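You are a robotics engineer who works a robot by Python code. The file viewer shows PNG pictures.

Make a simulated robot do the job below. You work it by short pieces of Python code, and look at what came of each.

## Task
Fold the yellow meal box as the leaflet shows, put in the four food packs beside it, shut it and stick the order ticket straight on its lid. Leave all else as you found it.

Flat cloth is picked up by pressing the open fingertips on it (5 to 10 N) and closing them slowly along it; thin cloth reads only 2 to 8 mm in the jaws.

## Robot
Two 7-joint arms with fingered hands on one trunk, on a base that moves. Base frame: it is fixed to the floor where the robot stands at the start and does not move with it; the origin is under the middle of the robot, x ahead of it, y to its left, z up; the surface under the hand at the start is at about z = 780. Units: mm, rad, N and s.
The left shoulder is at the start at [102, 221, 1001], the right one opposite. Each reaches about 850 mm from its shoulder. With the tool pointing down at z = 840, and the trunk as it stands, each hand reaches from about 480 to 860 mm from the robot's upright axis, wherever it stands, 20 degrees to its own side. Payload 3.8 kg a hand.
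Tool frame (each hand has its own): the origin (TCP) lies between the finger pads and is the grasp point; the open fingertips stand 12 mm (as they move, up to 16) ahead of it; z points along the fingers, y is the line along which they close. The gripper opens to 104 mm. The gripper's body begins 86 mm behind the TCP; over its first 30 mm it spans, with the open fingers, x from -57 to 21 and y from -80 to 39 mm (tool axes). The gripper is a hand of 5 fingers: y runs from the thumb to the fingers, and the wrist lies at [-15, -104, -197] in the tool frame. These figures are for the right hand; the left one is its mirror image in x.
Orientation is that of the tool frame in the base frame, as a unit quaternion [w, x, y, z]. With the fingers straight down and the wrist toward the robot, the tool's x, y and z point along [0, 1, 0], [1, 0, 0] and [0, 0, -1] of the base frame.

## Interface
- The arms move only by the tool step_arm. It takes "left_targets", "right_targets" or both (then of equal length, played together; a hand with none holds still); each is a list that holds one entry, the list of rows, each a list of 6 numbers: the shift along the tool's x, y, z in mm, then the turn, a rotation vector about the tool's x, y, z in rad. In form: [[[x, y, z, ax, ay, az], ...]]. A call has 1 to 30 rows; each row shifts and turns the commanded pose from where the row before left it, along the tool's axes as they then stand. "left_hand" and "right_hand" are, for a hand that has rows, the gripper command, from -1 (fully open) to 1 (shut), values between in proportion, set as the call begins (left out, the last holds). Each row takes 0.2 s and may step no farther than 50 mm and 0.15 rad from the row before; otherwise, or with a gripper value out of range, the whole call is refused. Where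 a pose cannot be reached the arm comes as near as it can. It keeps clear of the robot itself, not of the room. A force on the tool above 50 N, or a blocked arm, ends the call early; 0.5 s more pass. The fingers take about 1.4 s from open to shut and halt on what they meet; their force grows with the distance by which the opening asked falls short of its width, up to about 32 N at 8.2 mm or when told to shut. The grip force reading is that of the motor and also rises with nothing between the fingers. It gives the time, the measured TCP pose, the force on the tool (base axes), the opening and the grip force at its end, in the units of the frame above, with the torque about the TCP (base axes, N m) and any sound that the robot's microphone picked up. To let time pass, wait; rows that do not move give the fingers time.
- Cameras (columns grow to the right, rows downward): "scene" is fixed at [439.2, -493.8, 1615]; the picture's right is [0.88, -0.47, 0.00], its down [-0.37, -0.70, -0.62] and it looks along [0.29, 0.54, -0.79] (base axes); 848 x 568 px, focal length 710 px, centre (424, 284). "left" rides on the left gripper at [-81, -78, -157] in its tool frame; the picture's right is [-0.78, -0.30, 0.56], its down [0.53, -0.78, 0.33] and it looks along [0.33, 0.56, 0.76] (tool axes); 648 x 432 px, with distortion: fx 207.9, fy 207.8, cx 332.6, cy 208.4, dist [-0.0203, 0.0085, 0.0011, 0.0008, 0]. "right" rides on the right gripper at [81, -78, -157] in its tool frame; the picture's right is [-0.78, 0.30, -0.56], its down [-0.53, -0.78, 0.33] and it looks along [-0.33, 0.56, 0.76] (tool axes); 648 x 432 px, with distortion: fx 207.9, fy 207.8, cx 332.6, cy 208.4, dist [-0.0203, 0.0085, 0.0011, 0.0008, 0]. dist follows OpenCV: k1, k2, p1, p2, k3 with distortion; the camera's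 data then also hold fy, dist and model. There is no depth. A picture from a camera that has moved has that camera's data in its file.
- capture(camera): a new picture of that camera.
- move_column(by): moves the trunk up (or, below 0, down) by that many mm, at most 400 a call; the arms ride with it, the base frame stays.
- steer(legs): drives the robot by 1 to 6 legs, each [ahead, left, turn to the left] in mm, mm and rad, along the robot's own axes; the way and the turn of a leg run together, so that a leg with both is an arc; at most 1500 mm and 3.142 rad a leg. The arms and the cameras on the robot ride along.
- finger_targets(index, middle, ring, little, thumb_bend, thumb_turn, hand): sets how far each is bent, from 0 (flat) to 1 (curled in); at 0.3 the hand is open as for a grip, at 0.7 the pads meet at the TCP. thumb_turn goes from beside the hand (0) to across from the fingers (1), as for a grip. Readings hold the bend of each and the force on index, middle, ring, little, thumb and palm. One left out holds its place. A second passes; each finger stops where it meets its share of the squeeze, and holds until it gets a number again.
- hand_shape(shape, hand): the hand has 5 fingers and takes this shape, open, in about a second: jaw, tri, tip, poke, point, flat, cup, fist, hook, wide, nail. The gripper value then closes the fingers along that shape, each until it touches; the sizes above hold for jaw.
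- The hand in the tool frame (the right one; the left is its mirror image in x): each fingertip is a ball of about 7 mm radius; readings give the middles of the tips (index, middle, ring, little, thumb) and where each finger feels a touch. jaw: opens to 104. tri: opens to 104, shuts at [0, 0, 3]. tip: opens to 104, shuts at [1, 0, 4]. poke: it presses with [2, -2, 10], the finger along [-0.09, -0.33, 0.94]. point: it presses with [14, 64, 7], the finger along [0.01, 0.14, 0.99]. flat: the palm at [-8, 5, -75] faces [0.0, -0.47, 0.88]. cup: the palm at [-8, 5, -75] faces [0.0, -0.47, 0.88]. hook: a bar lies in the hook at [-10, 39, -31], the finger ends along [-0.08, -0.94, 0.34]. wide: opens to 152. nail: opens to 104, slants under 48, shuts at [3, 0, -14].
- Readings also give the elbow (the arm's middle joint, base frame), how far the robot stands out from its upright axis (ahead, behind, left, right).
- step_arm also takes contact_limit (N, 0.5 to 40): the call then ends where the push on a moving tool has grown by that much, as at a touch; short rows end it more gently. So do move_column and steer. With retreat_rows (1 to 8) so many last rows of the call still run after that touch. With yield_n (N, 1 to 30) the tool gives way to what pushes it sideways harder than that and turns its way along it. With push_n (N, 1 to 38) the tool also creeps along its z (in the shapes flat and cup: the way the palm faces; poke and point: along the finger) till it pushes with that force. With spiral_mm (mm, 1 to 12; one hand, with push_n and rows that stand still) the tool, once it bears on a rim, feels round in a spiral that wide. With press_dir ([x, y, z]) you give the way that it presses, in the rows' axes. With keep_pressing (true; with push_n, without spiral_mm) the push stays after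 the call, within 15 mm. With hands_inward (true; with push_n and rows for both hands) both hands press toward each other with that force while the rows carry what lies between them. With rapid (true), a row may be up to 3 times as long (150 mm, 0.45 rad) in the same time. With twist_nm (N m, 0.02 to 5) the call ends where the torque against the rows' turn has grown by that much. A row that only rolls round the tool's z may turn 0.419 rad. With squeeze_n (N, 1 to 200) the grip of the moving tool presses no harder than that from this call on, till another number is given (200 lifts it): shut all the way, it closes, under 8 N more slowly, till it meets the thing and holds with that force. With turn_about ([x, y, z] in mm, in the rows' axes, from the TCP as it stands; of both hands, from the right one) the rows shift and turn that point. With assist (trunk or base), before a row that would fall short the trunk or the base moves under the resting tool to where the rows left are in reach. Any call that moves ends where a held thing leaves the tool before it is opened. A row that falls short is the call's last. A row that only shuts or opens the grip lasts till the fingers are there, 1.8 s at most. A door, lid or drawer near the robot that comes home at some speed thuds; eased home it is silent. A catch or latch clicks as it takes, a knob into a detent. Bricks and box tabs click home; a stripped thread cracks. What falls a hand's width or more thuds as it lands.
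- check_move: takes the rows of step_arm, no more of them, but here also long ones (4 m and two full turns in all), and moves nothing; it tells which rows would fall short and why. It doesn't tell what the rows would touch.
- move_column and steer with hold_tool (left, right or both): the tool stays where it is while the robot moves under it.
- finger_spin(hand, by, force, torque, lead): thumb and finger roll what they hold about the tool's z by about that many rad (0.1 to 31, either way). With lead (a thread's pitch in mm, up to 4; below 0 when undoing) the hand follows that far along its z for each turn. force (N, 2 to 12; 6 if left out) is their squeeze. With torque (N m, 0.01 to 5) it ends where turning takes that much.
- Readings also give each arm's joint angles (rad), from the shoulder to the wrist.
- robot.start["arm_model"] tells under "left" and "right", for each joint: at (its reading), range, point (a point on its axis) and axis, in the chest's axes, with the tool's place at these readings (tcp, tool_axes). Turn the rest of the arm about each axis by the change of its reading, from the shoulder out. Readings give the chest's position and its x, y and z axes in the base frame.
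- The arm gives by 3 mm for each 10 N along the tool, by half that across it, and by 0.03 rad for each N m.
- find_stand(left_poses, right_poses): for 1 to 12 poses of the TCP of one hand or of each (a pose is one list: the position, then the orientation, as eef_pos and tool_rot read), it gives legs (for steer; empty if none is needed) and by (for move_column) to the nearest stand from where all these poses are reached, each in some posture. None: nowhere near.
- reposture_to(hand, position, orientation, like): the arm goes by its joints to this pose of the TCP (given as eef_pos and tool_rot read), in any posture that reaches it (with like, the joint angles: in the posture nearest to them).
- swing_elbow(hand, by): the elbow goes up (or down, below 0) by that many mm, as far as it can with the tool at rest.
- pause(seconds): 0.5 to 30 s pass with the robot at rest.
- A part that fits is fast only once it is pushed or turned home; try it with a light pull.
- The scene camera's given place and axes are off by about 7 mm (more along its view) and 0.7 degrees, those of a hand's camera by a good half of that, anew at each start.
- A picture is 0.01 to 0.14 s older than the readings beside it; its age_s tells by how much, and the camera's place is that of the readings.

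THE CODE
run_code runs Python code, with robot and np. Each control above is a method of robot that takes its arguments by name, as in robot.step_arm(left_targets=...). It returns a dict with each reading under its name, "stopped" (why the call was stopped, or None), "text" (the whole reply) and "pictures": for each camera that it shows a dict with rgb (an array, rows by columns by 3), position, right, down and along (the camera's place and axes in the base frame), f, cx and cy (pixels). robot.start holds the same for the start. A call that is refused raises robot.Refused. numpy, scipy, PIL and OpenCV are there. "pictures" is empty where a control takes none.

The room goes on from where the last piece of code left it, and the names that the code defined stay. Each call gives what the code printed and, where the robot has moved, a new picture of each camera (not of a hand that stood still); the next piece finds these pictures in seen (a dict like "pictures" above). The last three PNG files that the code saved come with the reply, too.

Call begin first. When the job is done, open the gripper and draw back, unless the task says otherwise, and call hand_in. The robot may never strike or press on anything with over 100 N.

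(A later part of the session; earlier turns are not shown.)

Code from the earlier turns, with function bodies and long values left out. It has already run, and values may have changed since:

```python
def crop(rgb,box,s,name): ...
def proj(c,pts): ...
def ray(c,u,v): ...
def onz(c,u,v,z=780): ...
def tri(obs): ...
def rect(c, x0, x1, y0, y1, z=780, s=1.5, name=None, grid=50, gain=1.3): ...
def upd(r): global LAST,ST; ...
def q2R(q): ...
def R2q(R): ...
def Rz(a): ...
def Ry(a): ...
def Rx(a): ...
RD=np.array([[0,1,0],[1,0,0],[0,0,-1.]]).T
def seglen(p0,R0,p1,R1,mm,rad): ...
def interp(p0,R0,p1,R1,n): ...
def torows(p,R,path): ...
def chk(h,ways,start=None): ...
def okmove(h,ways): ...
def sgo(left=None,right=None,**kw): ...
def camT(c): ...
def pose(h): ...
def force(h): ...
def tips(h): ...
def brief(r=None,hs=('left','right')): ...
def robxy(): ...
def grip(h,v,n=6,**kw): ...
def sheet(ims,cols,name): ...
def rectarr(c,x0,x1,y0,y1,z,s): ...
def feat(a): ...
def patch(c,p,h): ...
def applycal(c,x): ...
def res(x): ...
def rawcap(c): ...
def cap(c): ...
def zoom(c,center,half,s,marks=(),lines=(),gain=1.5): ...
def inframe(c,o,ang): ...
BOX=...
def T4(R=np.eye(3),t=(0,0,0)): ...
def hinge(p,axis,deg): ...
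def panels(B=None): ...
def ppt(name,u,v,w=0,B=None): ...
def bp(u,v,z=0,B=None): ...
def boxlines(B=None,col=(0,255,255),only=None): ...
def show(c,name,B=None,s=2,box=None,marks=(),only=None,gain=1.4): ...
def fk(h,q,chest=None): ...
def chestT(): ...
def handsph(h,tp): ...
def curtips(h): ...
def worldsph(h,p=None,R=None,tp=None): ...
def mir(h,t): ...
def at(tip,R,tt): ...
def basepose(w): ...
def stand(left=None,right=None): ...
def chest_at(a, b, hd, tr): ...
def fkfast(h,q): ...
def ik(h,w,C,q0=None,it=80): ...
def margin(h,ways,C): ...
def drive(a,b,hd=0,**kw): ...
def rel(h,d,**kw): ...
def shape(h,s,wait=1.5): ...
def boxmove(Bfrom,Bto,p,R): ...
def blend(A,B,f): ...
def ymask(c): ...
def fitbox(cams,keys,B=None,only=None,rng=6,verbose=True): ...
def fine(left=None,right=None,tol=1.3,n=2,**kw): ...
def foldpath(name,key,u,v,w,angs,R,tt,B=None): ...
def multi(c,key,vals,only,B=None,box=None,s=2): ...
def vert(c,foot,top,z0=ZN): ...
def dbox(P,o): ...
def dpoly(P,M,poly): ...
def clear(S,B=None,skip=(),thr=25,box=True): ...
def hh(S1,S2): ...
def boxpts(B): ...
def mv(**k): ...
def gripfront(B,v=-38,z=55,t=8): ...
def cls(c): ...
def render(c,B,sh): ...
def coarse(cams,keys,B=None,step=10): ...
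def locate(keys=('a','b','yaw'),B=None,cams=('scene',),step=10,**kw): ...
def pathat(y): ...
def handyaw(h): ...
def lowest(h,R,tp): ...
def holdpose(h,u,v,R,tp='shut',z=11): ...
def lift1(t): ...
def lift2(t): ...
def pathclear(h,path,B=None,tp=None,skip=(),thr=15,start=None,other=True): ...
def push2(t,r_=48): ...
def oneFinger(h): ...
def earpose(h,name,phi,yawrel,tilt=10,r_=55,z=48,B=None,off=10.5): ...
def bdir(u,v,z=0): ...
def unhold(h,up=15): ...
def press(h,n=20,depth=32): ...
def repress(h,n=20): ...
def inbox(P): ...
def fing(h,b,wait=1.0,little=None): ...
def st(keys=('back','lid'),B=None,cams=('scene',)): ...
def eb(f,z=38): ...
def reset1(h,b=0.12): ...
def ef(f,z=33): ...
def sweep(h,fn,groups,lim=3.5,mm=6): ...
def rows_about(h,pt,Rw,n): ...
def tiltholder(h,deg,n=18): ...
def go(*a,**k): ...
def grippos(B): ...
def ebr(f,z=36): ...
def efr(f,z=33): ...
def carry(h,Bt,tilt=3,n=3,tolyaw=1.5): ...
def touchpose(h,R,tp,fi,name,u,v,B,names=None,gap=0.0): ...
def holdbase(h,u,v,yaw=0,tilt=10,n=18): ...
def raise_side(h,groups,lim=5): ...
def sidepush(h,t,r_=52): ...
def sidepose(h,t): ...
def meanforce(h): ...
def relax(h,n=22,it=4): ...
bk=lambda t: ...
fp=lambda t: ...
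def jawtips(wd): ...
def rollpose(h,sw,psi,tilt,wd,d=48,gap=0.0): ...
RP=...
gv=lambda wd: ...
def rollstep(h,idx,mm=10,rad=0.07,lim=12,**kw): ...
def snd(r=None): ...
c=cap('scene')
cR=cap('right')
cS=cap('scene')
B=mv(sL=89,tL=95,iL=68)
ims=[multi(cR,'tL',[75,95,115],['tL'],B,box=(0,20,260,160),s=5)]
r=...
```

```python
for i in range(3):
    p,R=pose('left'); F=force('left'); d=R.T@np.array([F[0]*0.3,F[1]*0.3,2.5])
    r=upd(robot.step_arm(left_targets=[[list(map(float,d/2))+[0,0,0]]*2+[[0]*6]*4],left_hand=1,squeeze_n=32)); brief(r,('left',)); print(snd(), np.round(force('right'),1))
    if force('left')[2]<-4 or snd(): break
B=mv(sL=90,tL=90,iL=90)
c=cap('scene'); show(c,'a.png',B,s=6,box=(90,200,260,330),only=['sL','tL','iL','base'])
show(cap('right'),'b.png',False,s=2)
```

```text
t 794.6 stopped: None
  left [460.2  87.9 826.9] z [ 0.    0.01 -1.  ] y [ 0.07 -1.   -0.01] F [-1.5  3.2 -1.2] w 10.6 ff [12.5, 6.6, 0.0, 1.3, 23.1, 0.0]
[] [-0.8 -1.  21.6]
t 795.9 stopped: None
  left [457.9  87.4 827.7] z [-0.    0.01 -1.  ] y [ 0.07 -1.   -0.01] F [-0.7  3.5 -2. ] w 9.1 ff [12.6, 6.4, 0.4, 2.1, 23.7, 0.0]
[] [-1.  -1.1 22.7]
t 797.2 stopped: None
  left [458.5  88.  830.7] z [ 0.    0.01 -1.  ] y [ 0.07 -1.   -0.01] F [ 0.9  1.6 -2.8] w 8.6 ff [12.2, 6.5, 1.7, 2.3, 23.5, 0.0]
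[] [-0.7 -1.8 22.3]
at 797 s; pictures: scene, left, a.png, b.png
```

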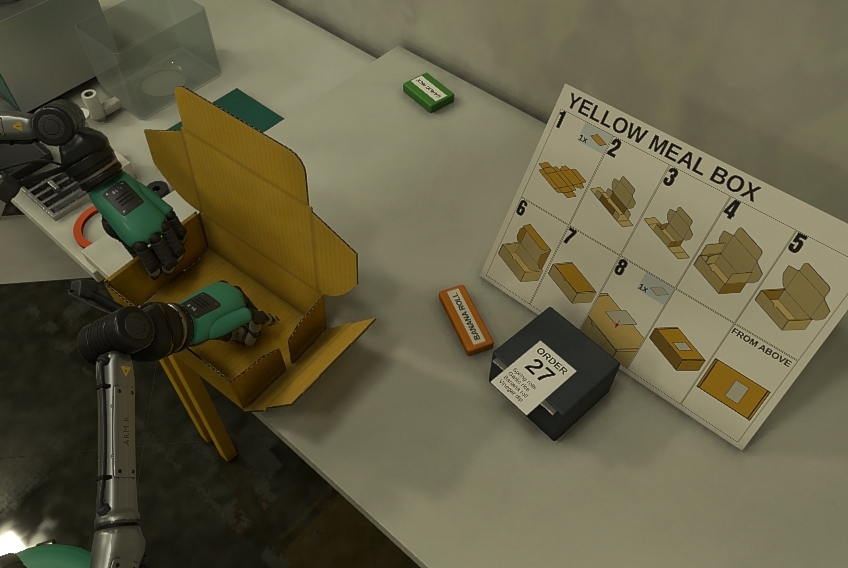

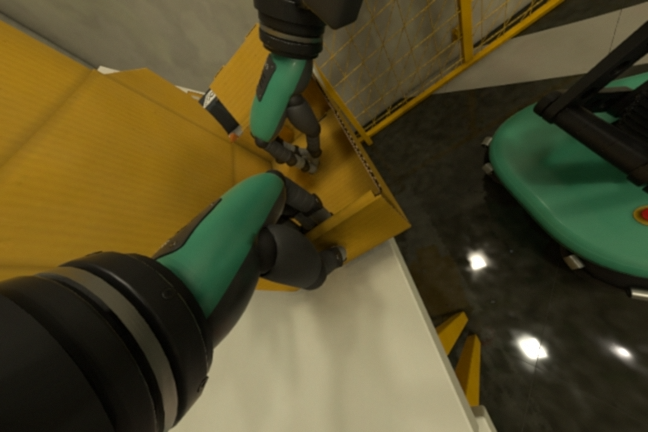

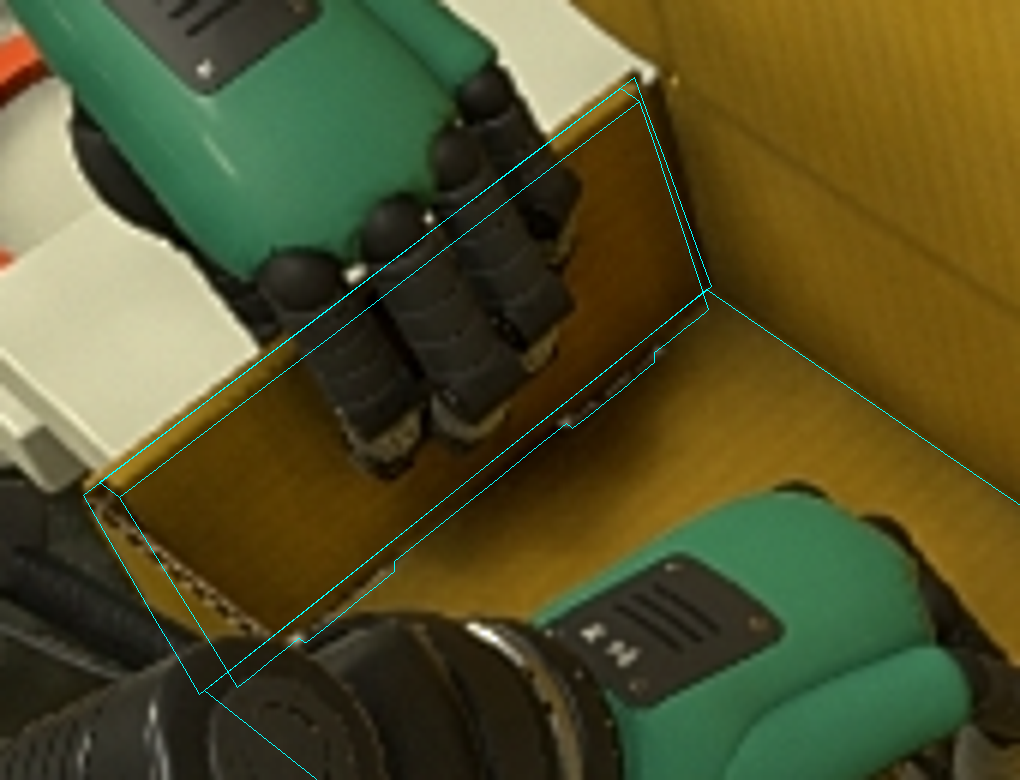

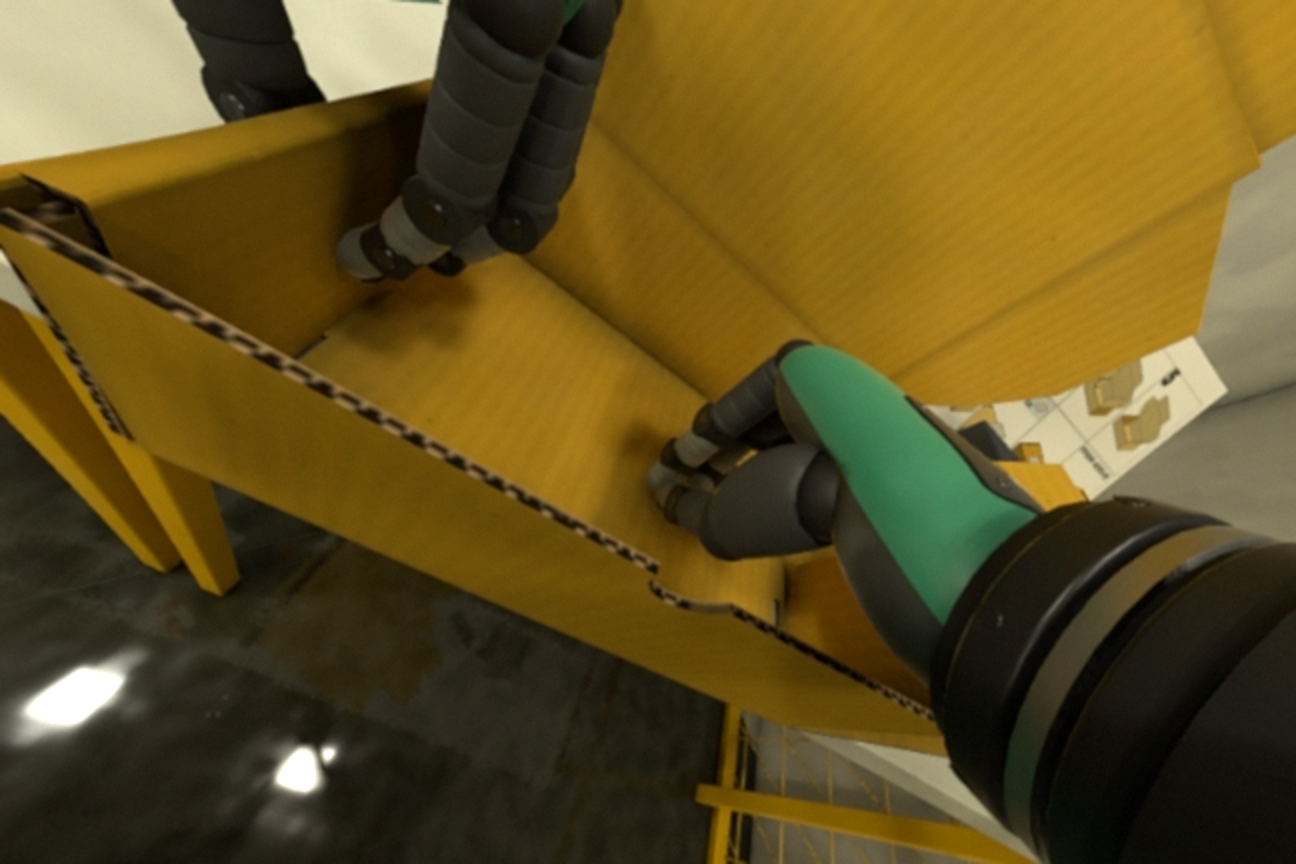

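```python
print(LAST.keys())
for i in range(5):
    r=upd(robot.step_arm(left_targets=[[[0,0,2,0,0,0]]*2+[[0]*6]*2])); brief(r,('left',)); print(snd(), np.round(force('right'),1))
    if force('left')[2]>7 or snd(): break
print(r['text'][:500])
B=mv(sL=90,tL=90,iL=90)
c=cap('scene'); show(c,'a.png',False,s=6,box=(90,200,260,330))
show(cap('right'),'b.png',False,s=2)
```

```text
dict_keys(['stopped', 'text', 'time', 'left_eef_pos', 'left_tool_rot', 'left_contact_force', 'left_mean force', 'left_moment', 'left_width', 'left_grasp_force', 'left_shape', 'left_bend', 'left_finger forces', 'left_fingertips', 'left_touch', 'left_joint angles', 'left_elbow', 'right_eef_pos', 'right_tool_rot', 'right_contact_force', 'right_mean force', 'right_still pressing with', 'right_moment', 'right_width', 'right_grasp_force', 'right_shape', 'right_bend', 'right_finger forces', 'right_fingertips', 'right_touch', 'right_joint angles', 'right_elbow', "left joints allow a turn about the tool's z of", 'trunk travel left (down, up)', 'robot x, y, heading', 'stands out', 'chest position', 'chest axes', 'pictures'])
t 798.2 stopped: None
  left [458.1  90.8 826.9] z [ 0.    0.01 -1.  ] y [ 0.07 -1.   -0.01] F [ 1.2  0.6 -2.1] w 8.5 ff [12.7, 6.6, 1.8, 2.0, 23.5, 0.1]
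[] [-4.  -1.5 21.3]
t 799.1 stopped: None
  left [457.9  89.2 826. ] z [ 0.    0.01 -1.  ] y [ 0.07 -1.   -0.01] F [-1.1  2.4 -0.3] w 8.3 ff [12.6, 6.2, 2.1, 2.2, 25.1, 0.0]
[] [ 1.2 -1.5 21. ]
t 800.0 stopped: None
  left [458.   89.  825.7] z [ 0.01  0.01 -1.  ] y [ 0.07 -1.   -0.01] F [-1.9  1.9  3.6] w 8.1 ff [12.0, 6.0, 3.0, 2.8, 25.7, 0.0]
[] [-0.9 -0.9 21.8]
t 800.9 stopped: None
  left [459.4  87.7 824.7] z [ 0.01  0.01 -1.  ] y [ 0.07 -1.   -0.01] F [-1.9  4.  10.5] w 8.0 ff [12.1, 5.9, 3.6, 2.7, 28.9, 0.1]
[] [ 1.3 -0.7 20.5]
time: 800.9
left_eef_pos: [399.6, 243.0, 824.7]
left_tool_rot: [-0.004, 0.978, 0.211, 0.004]
left_contact_force: [-3.2, 3.1, 10.5]
left_mean force: [-3.21, 3.26, 10.13]
left_moment: [0.03, 0.02, -0.16]
left_width: 8.0
left_grasp_force: 31.7
left_shape: jaw
left_bend: [0.68, 0.68, 0.69, 0.69, 0.67, 1.0]
left_finger forces: [12.1, 5.9, 3.6, 2.7, 28.9, 0.1]
left_fingertips: [[-5.6, 9.6, 3.3], [10.8, 10.8, 3.6], [26.3, 10.7, -1.2], [43.2, 11.4, -12.3], [-0.8, -8.2, 1.0]]
left_touch: [[-5.6, 6.4, 2.3
at 801 s; pictures: scene, left, a.png, b.png
```

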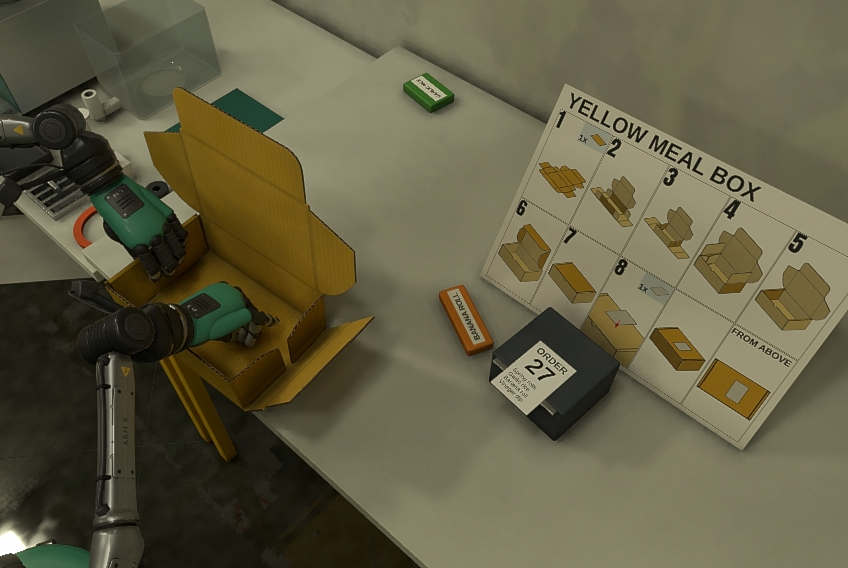

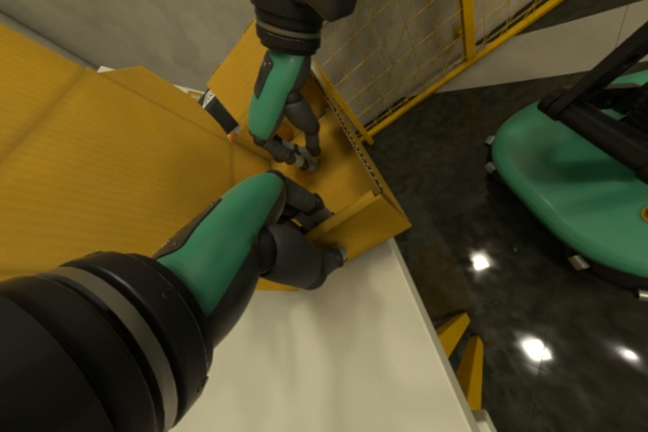

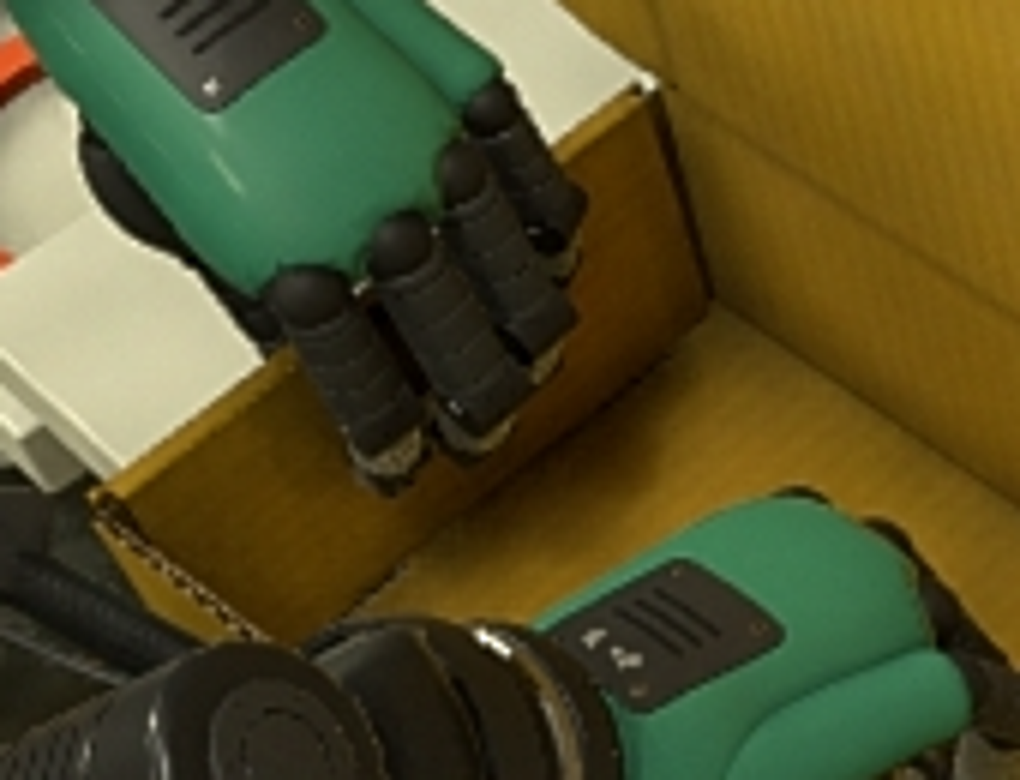

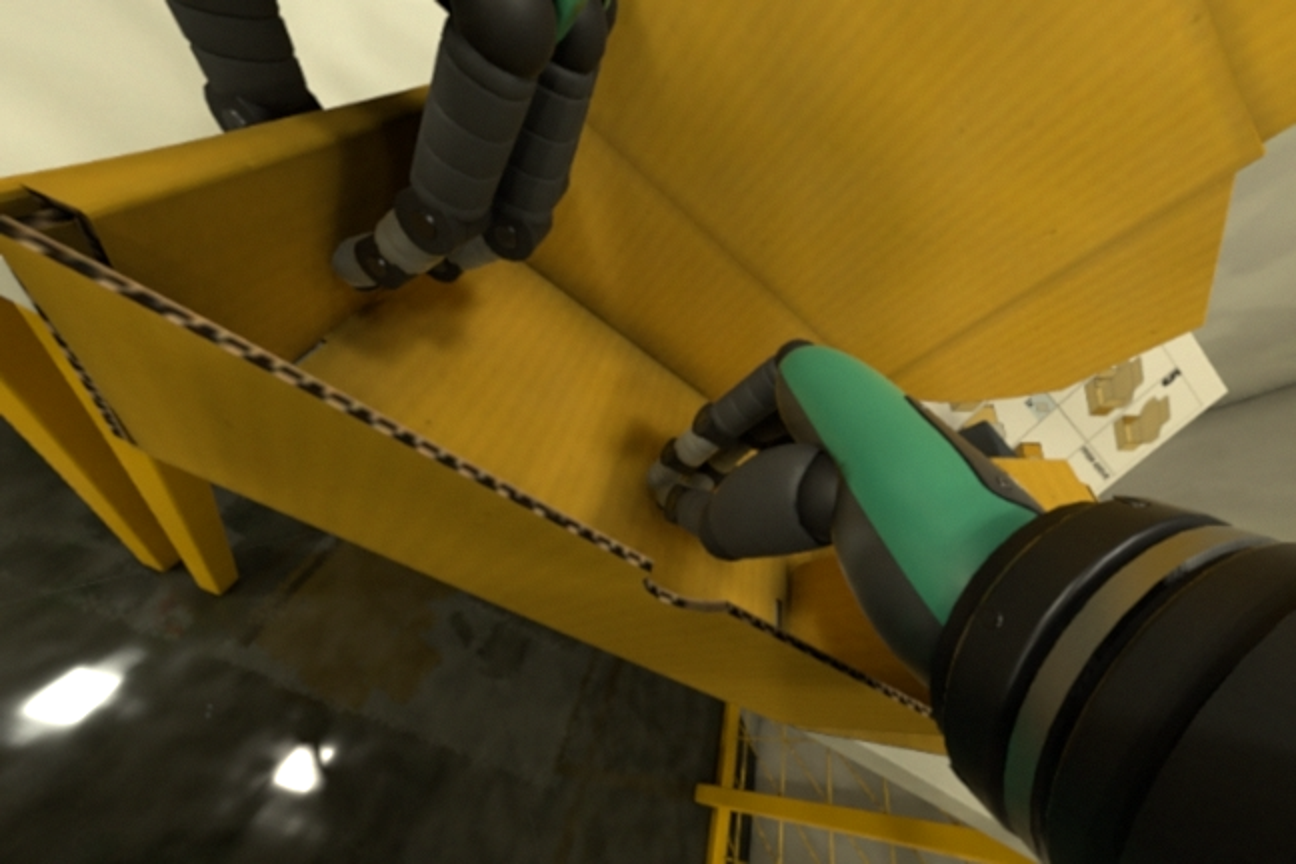

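```python
KNOWN=set(LAST.keys())
r=grip('left',gv(14),6); brief(r,('left',)); print(set(r.keys())-KNOWN)
r=grip('left',gv(24),6); brief(r,('left',)); print(set(r.keys())-KNOWN)
c=cap('scene'); show(c,'a.png',False,s=6,box=(90,200,260,330))
show(cap('right'),'b.png',False,s=2)
```

```text
t 804.3 stopped: None
  left [460.5  87.9 827.3] z [ 0.01  0.01 -1.  ] y [ 0.06 -1.   -0.01] F [ 0.6 -0.9 -0.2] w 16.3 ff [0.4, 0.3, 1.1, 0.0, 0.6, 0.1]
  > heard: click, click
{'heard'}
t 806.4 stopped: None
  left [460.6  88.2 827.4] z [ 0.01  0.   -1.  ] y [ 0.06 -1.   -0.  ] F [-0.2  1.1 -0.6] w 25.1 ff [0.0, 0.0, 0.0, 0.0, 0.1, 0.1]
set()
at 806 s; pictures: scene, left, a.png, b.png
```

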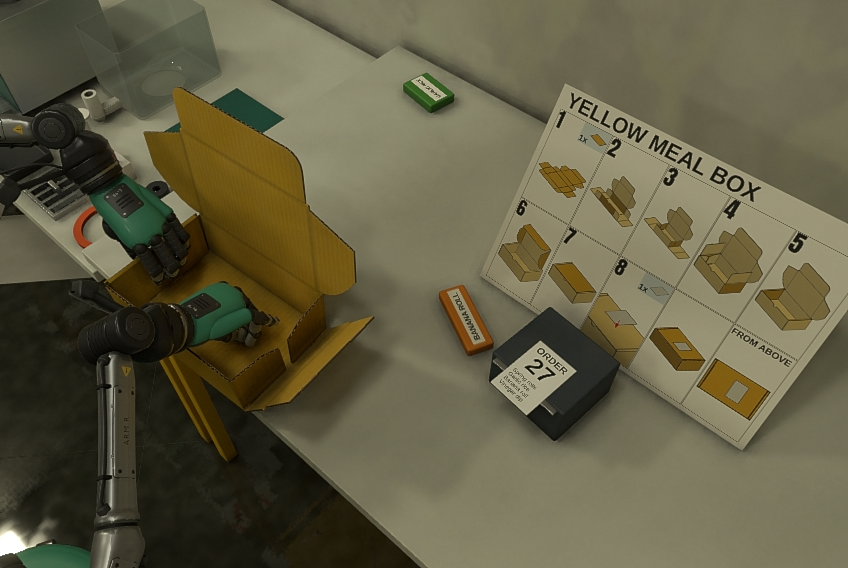

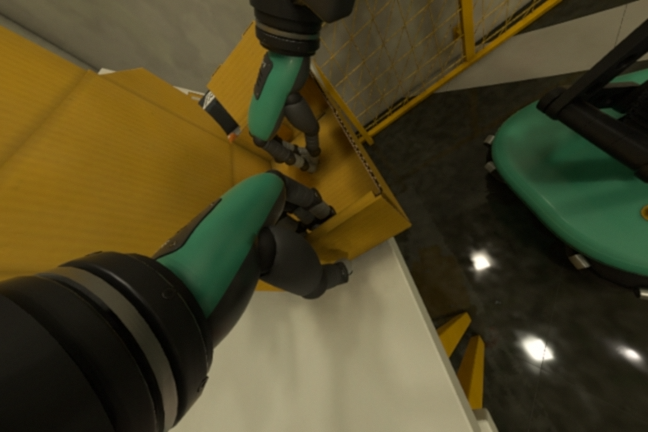

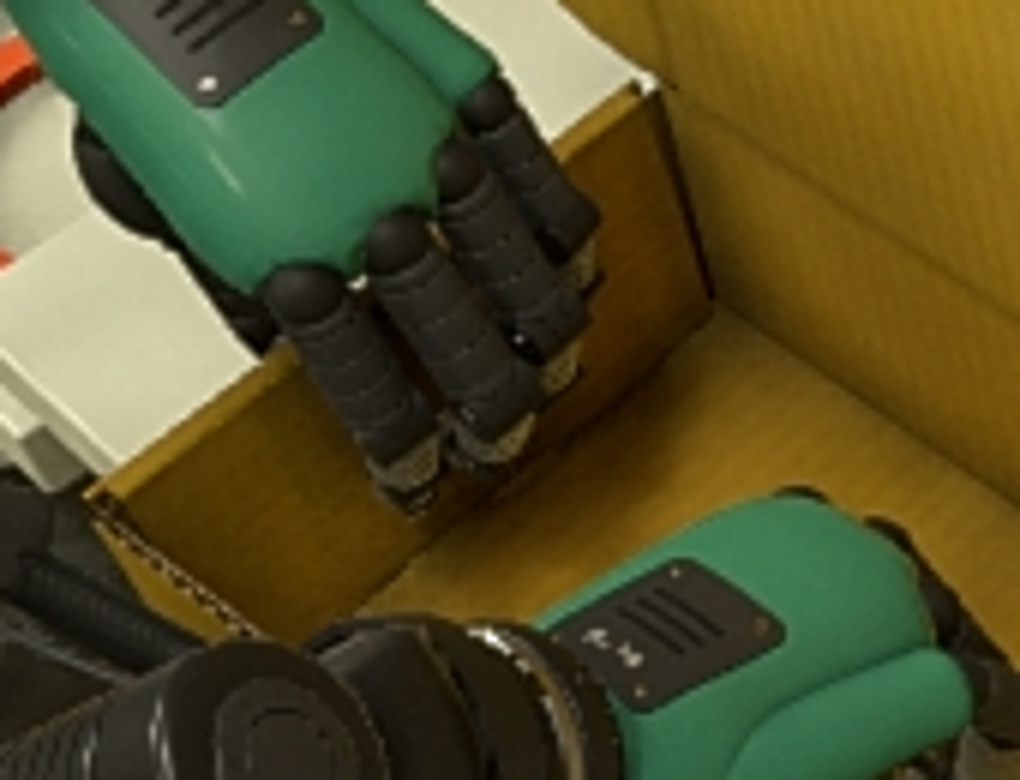

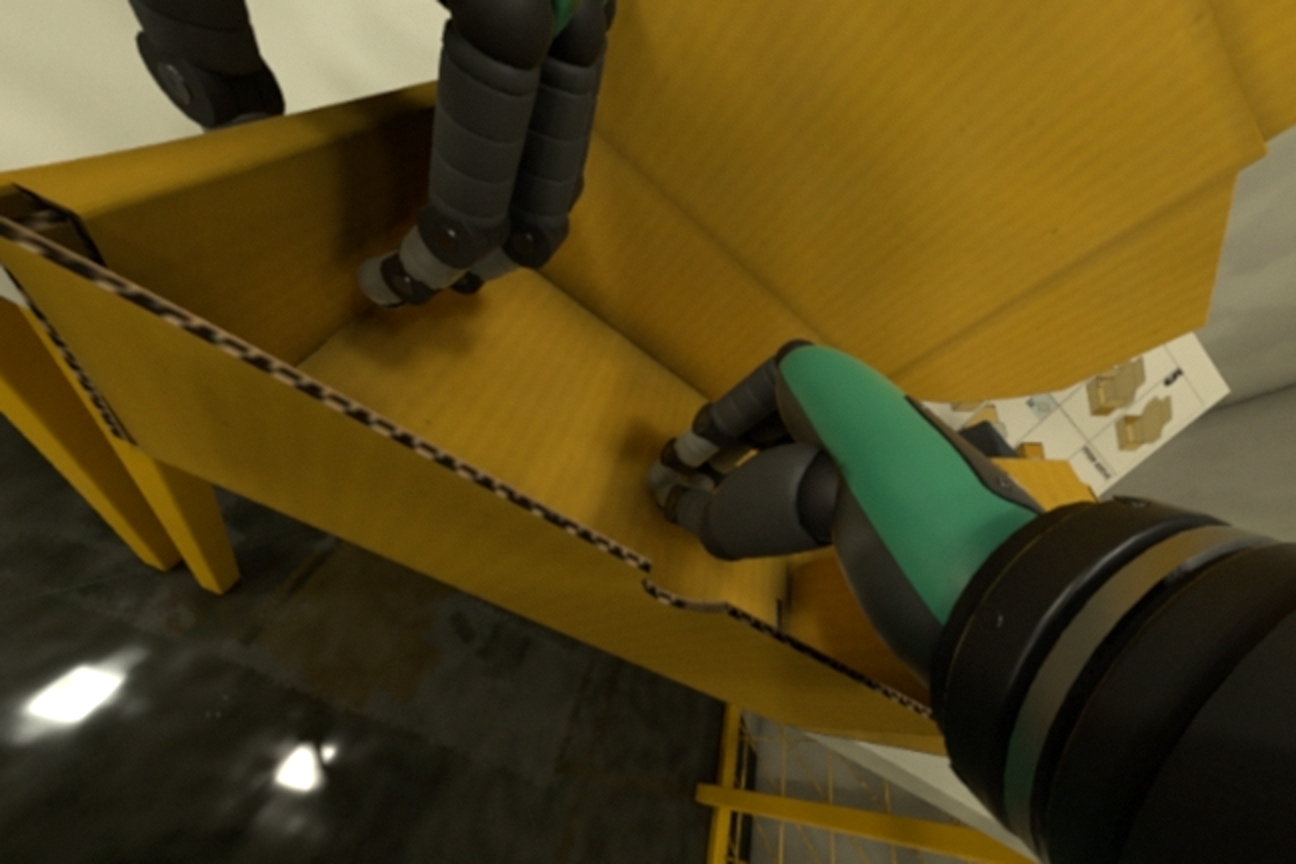

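```python
BOX.update(sL=90,tL=90,iL=90,eFL=90,eBL=90)
grip('left',gv(40),4)
p,R=pose('left'); sgo(left=[(p+[0,0,55],R),(p+bdir(-40,60,90),R)],mm=20)
unhold('right',15)
p,R=pose('right'); path=[(p+bdir(-5,0,125),R)]
print(pathclear('right',path,skip=('base','table')))
sgo(right=path,mm=22)
BOX.update(st(('back','lid','sR','dL')))
print({k:round(v,1) for k,v in BOX.items()})
W=[rollpose('right',*r)[0] for r in RP]
R=Rz(BOX['yaw'])@Ry(-10)@RD; hw=at(bp(-12,32,11),R,[0,-7,3]); hl=[hw,(hw[0]+[0,0,130],R)]
for a in (-79,-40,0):
    print(a,[(b,tr,round(margin('right',W,chest_at(a,b,0,tr)),2),round(margin('left',hl,chest_at(a,b,0,tr)),2)) for b in (-60,-110,-150) for tr in (160,220)])
```

```text
t 810.0 stopped: None
  left [415.  145.6 909.4] z [ 0.    0.01 -1.  ] y [ 0.07 -1.   -0.01] F [-0.4  0.3  1. ] w 40.0 ff [0.0, 0.0, 0.0, 0.0, 0.0, 0.0]
  ! left off by 8.0 mm 0.9 deg
  ! right off by 13.2 mm 1.0 deg
{'front': 7}
t 813.6 stopped: None
  right [472.4 -57.7 930.3] z [ 0.18  0.01 -0.98] y [0.98 0.08 0.18] F [ 0.3 -0.   0. ] w 0.1 ff [0.0, 0.0, 0.1, 0.1, 0.1, 0.1]
  ! right off by 6.4 mm 0.2 deg
{'a': 479.3, 'b': -32.3, 'yaw': 4.8, 'back': 83.9, 'lid': 2.0, 'sR': 54.1, 'dL': 10.2} n 128 med 0.52
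{'a': 479.3, 'b': -32.3, 'yaw': 4.8, 'z': 781.0, 'front': 90, 'back': 83.9, 'lid': 2.0, 'tuck': 0, 'dL': 10.2, 'dR': 0, 'eFL': 90, 'eFR': 84, 'eBL': 90, 'eBR': 85, 'sL': 90, 'sR': 54.1, 'tL': 90, 'tR': 0, 'iL': 90, 'iR': -4}
-79 [(-60, 160, np.float64(0.18), np.float64(0.2)), (-60, 220, np.float64(-5.27), np.float64(0.33)), (-110, 160, np.float64(0.29), np.float64(0.26)), (-110, 220, np.float64(-0.35), np.float64(0.38)), (-150, 160, np.float64(0.37), np.float64(0.31)), (-150, 220, np.float64(-0.05), np.float64(0.43))]
-40 [(-60, 160, np.float64(0.24), np.float64(0.15)), (-60, 220, np.float64(0.07), np.float64(0.25)), (-110, 160, np.float64(0.34), np.float64(0.22)), (-110, 220, np.float64(0.26), np.float64(0.32)), (-150, 160, np.float64(0.42), np.float64(0.19)), (-150, 220, np.float64(0.34), np.float64(0.28))]
0 [(-60, 160, np.float64(0.29), np.float64(0.05)), (-60, 220, np.float64(0.22), np.float64(0.16)), (-110, 160, np.float64(0.38), np.float64(0.1)), (-110, 220, np.float64(0.32), np.float64(0.18)), (-150, 160, np.float64(0.46), np.float64(0.05)), (-150, 220, np.float64(0.4), np.float64(0.14))]
at 814 s; pictures: scene, right, left
```

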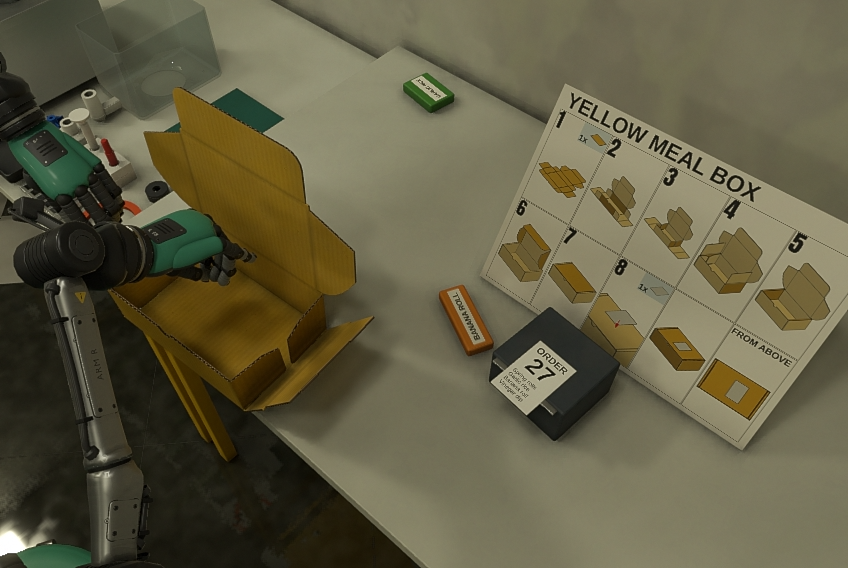

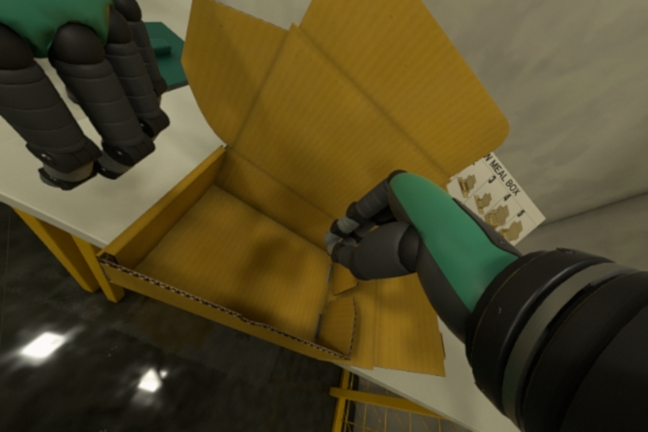

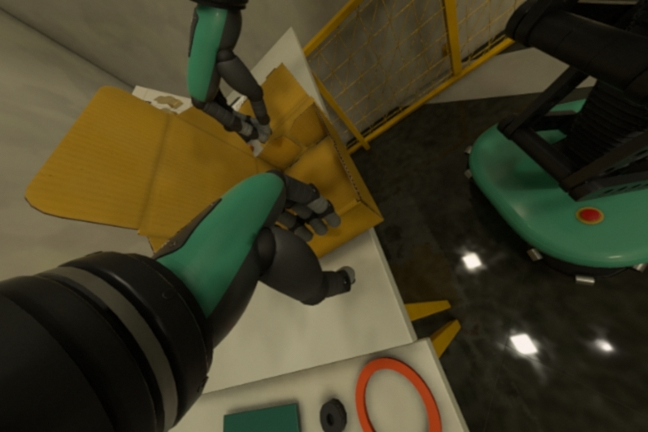

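```python
Bf=locate(('a','b','yaw','back','lid','front','sR'),cams=('scene','right','left'),step=3); 
p,R=pose('right')
R1=Rz(50)@Ry(-30)@RD
path=[(p+[-10,-20,50],R),(np.array([450,-260,990.]),Rz(25)@Ry(-20)@RD),(np.array([440,-340,930.]),R1)]
print(pathclear('right',path,thr=30))
sgo(right=path,mm=35)
pl,Rl=pose('left'); R=Rz(BOX['yaw']-25)@Ry(-10)@RD
path=[(pl+[0,0,40],Rl),(bp(-40,100,165),R)]
print(pathclear('left',path,thr=30))
sgo(left=path,lh=1,squeeze_n=5)
drive(-55,-115,0,hold_tool='both'); brief(LAST,('left','right'))
```

```text
{'a': 483.2, 'b': -30.3, 'yaw': 4.8, 'back': 86.1, 'lid': -0.0, 'front': 85.6, 'sR': 52.1} n 278 med 0.7
{}
t 816.5 stopped: None
  right [ 441.1 -342.9  930.5] z [ 0.32  0.39 -0.86] y [0.55 0.66 0.51] F [0.  0.3 0.2] w 0.1 ff [0.1, 0.0, 0.1, 0.0, 0.0, 0.0]
  ! right off by 3.2 mm 0.6 deg
{}
Traceback (most recent call last):
  File "code108", line 10, in <module>
    sgo(left=path,lh=1,squeeze_n=5)
    ~~~^^^^^^^^^^^^^^^^^^^^^^^^^^^^
  File "code8", line 8, in sgo
    if m and not str(m).lower().startswith(('no','none')): raise RuntimeError(h+': '+str(m))
                                                           ^^^^^^^^^^^^^^^^^^^^^^^^^^^^^^^^^
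RuntimeError: left: row 2 (row 2: joint 5, 7 at its end (1 is at the shoulder); short by 8.0 mm and 0.105 rad; another posture of the arm reaches the last pose; with assist the robot looks for a place from which the rows are in reach)
at 816 s; pictures: scene, right
```

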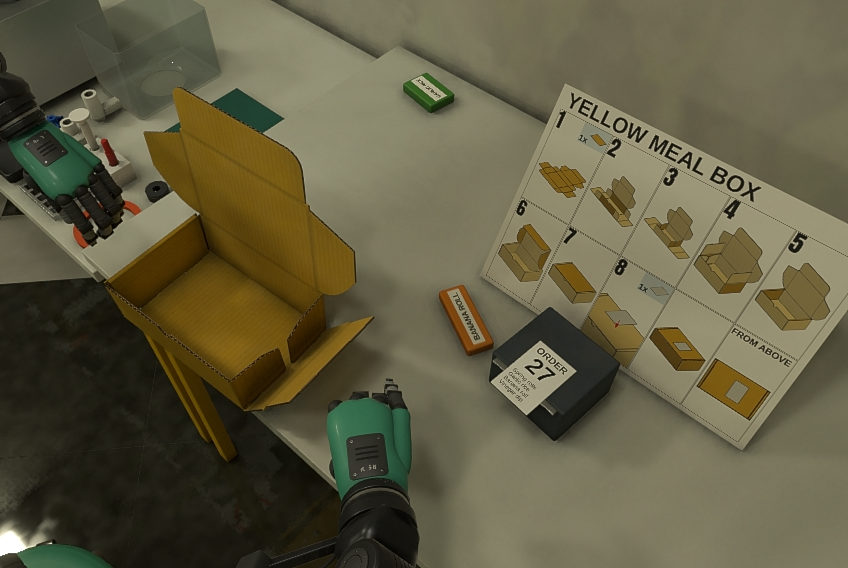

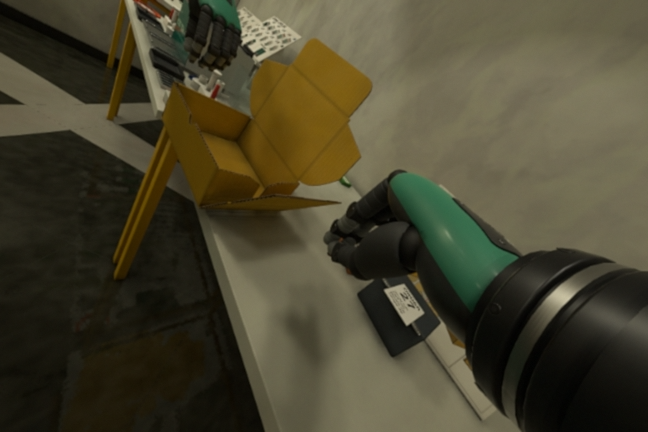

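```python
print(LAST['left_joint angles'], LAST['left_elbow']); print([j['range'] for j in robot.start['arm_model']['left']['joints']] if 'joints' in robot.start['arm_model']['left'] else robot.start['arm_model']['left'].keys())
pl,Rl=pose('left')
for tl in (10,20,30):
  for yw in (-25,-10):
    R=Rz(BOX['yaw']+yw)@Ry(-tl)@RD
    path=[(pl+[0,0,15],Rl),(bp(-20,100,140),R)]
    print(tl,yw,okmove('left',path))
Bf=locate(('a','b','yaw','back','lid','front','sR'),cams=('scene','right'),step=3)
show(cap('scene'),'a.png',Bf,s=4,box=(90,150,390,420))
show(cap('right'),'b.png',Bf,s=5,box=(140,30,400,230))
```

```text
[1.415, 0.998, -1.297, 1.67, -1.223, 1.203, 2.199] [-13.5, 446.3, 1099.8]
dict_keys(['at', 'range', 'point', 'axis', 'slides', 'tcp', 'tool_axes'])
10 -25 row 2 (row 2: joint 5, 7 at its end (1 is at the shoulder); short by 7.0 mm and 0.087 rad; another posture of the arm reaches the last pose; with assist the robot looks for a place from which the rows are in reach)
10 -10 row 2 (row 2: joint 5, 7 at its end (1 is at the shoulder); short by 21.0 mm and 0.332 rad; another posture of the arm reaches the last pose; with assist the robot looks for a place from which the rows are in reach)
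20 -25 row 2 (row 2: joint 5, 7 at its end (1 is at the shoulder); short by 5.0 mm and 0.052 rad; another posture of the arm reaches the last pose; with assist the robot looks for a place from which the rows are in reach)
20 -10 row 2 (row 2: joint 5, 7 at its end (1 is at the shoulder); short by 20.0 mm and 0.332 rad; another posture of the arm reaches the last pose; with assist the robot looks for a place from which the rows are in reach)
30 -25 None
30 -10 row 2 (row 2: joint 5, 7 at its end (1 is at the shoulder); short by 20.0 mm and 0.332 rad; another posture of the arm reaches the last pose; with assist the robot looks for a place from which the rows are in reach)
{'a': 480.6, 'b': -31.7, 'yaw': 4.6, 'back': 84.9, 'lid': 0.8, 'front': 91.7, 'sR': 54.0} n 331 med 0.49
at 816 s; pictures: scene, a.png, b.png
```

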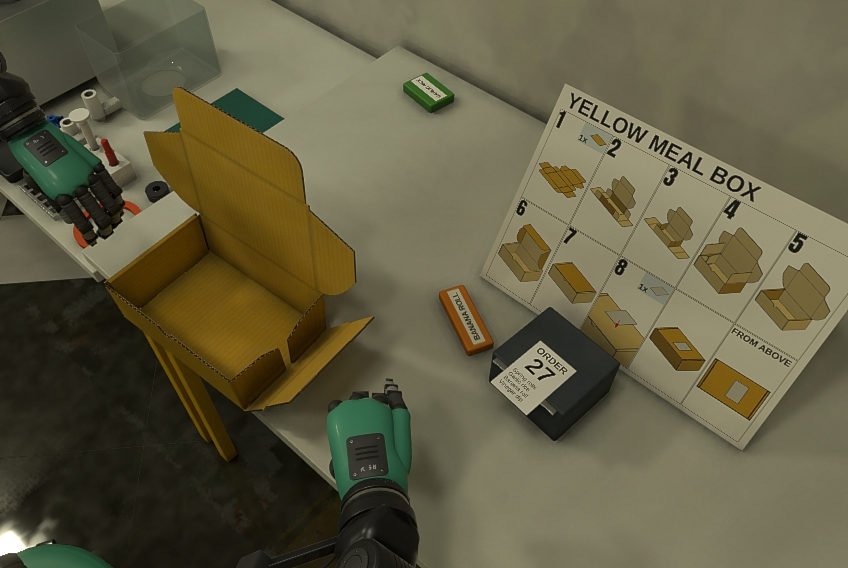

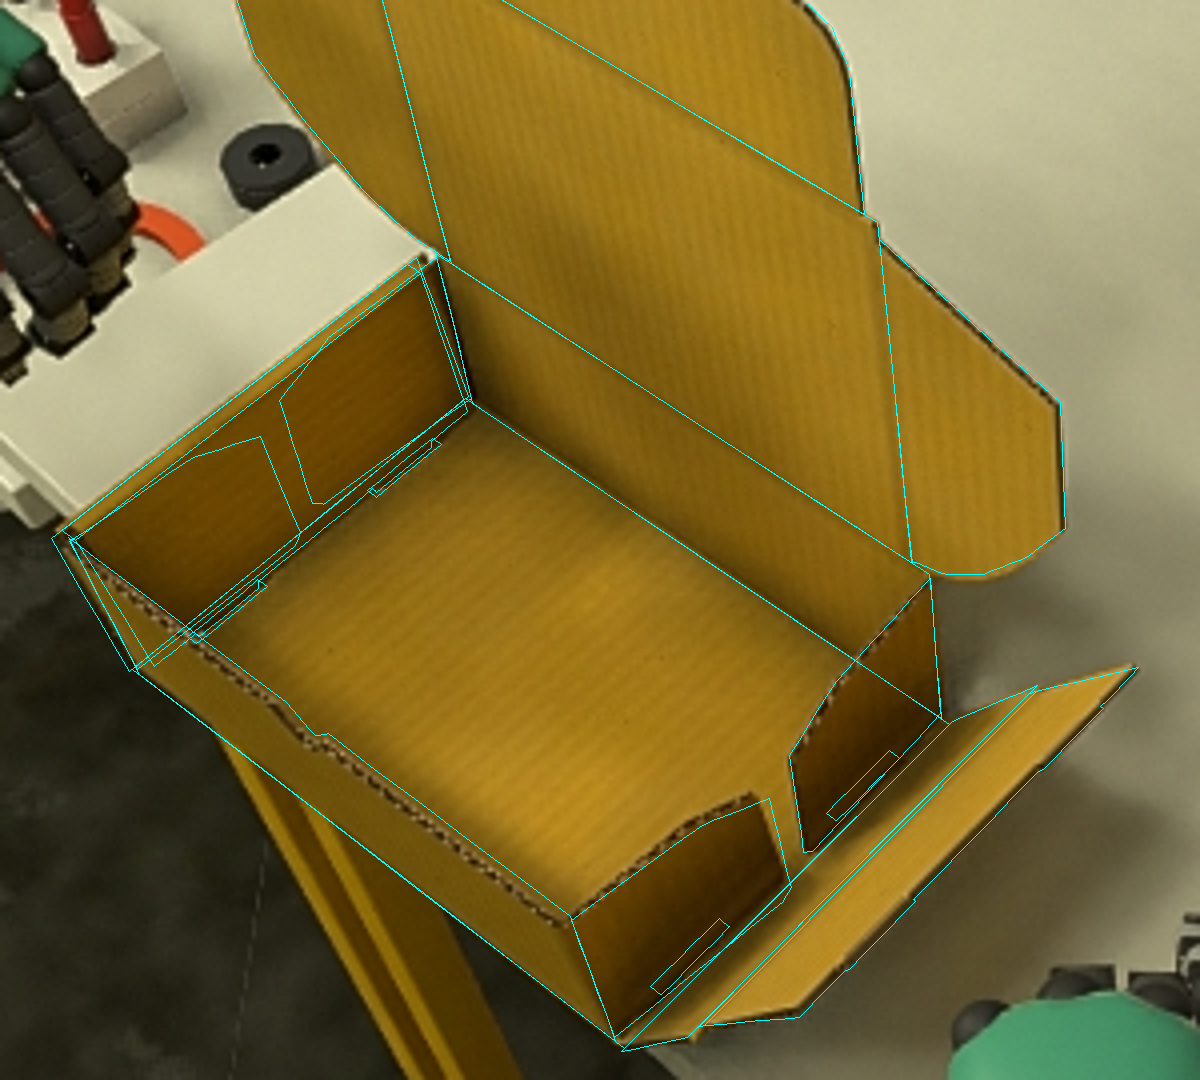

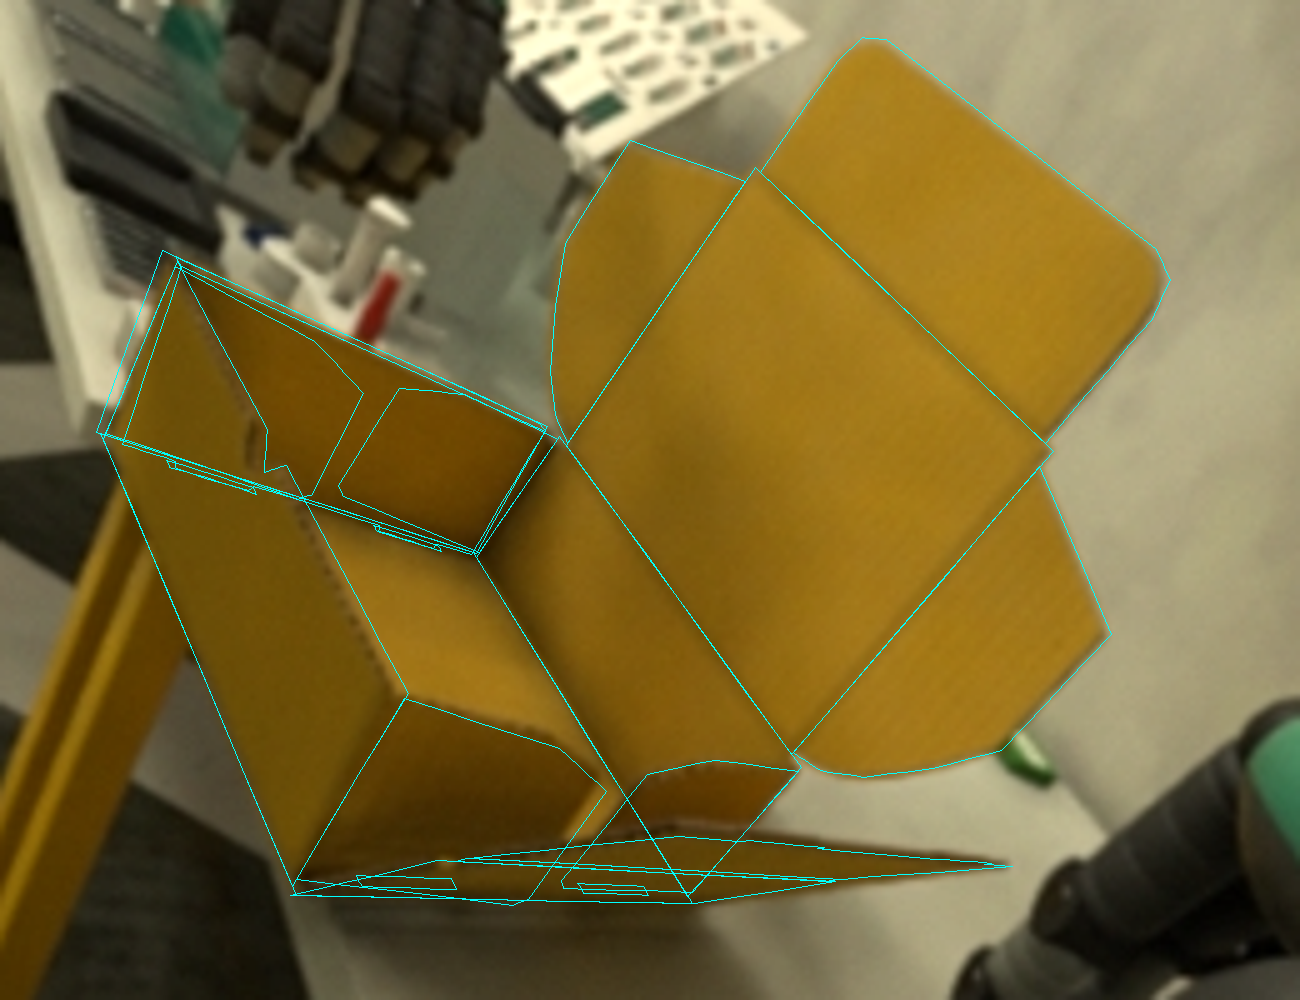

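```python
BOX.update(a=481.3,b=-31.2,yaw=4.6,back=85.2,lid=0.6,front=88,sR=54)
print(robot.start['arm_model']['left']['range'])
pl,Rl=pose('left')
sgo(left=[(pl+[20,-20,25],Rz(BOX['yaw']-70)@Ry(-15)@RD)],lh=1,squeeze_n=5)
drive(-55,-110,0,hold_tool='both'); brief(LAST,('left','right')); print(LAST['left_joint angles'])
for yw in (-70,-55,-40,-25):
    R=Rz(BOX['yaw']+yw)@Ry(-8)@RD; hw=at(bp(-5,28,11),R,[0,-7,3]); path=[(hw[0]+bdir(-5,0,125),R),(hw[0]+[0,0,16],R),hw]
    Sl=worldsph('left',*hw,'shut'); dm=[]
    for r_ in RP:
        w,B=rollpose('right',*r_); dm.append(hh(worldsph('right',*w,'j'),Sl))
    print(yw,okmove('left',path),pathclear('left',path,tp='shut',skip=('base','table'),thr=25),min(dm))
```

```text
[[-1.15192, 2.96706], [-0.40143, 2.56563], [-2.56563, 2.56563], [0.03491, 2.51327], [-2.86234, 2.86234], [-2.00713, 2.00713], [-3.00197, 3.00197]]
t 818.5 stopped: None
  left [435.7 124.8 932.8] z [ 0.11 -0.24 -0.97] y [ 0.4  -0.88  0.26] F [-0.1  0.8 -0.5] w 0.0 ff [0.1, 0.0, 0.0, 0.0, 0.0, 0.1]
  ! left off by 3.0 mm 0.2 deg
at [ -55.6 -106.6   -0.4] None
t 821.8 stopped: None
  left [435.4 124.8 932.9] z [ 0.11 -0.24 -0.97] y [ 0.4  -0.88  0.26] F [ 0.  -0.2  0.9] w 0.0 ff [0.0, 0.0, 0.0, 0.0, 0.1, 0.0]
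  right [ 441.4 -344.3  930.4] z [ 0.32  0.39 -0.86] y [0.55 0.66 0.51] F [0.5 0.4 0.2] w 0.1 ff [0.0, 0.1, 0.1, 0.0, 0.0, 0.0]
[1.227, 1.363, -1.166, 1.843, -0.986, 0.873, 2.189]
-70 None {} 40
-55 None {} 42
-40 None {} 45
-25 row 1, 2, 3 (row 1: joint 5, 7 at its end (1 is at the shoulder); short by 11.0 mm and 0.07 rad; another posture of the arm reaches the last pose; with assist the robot looks for a place from which the rows are in reach) {'front': 21} 50
at 822 s; pictures: scene, left
```

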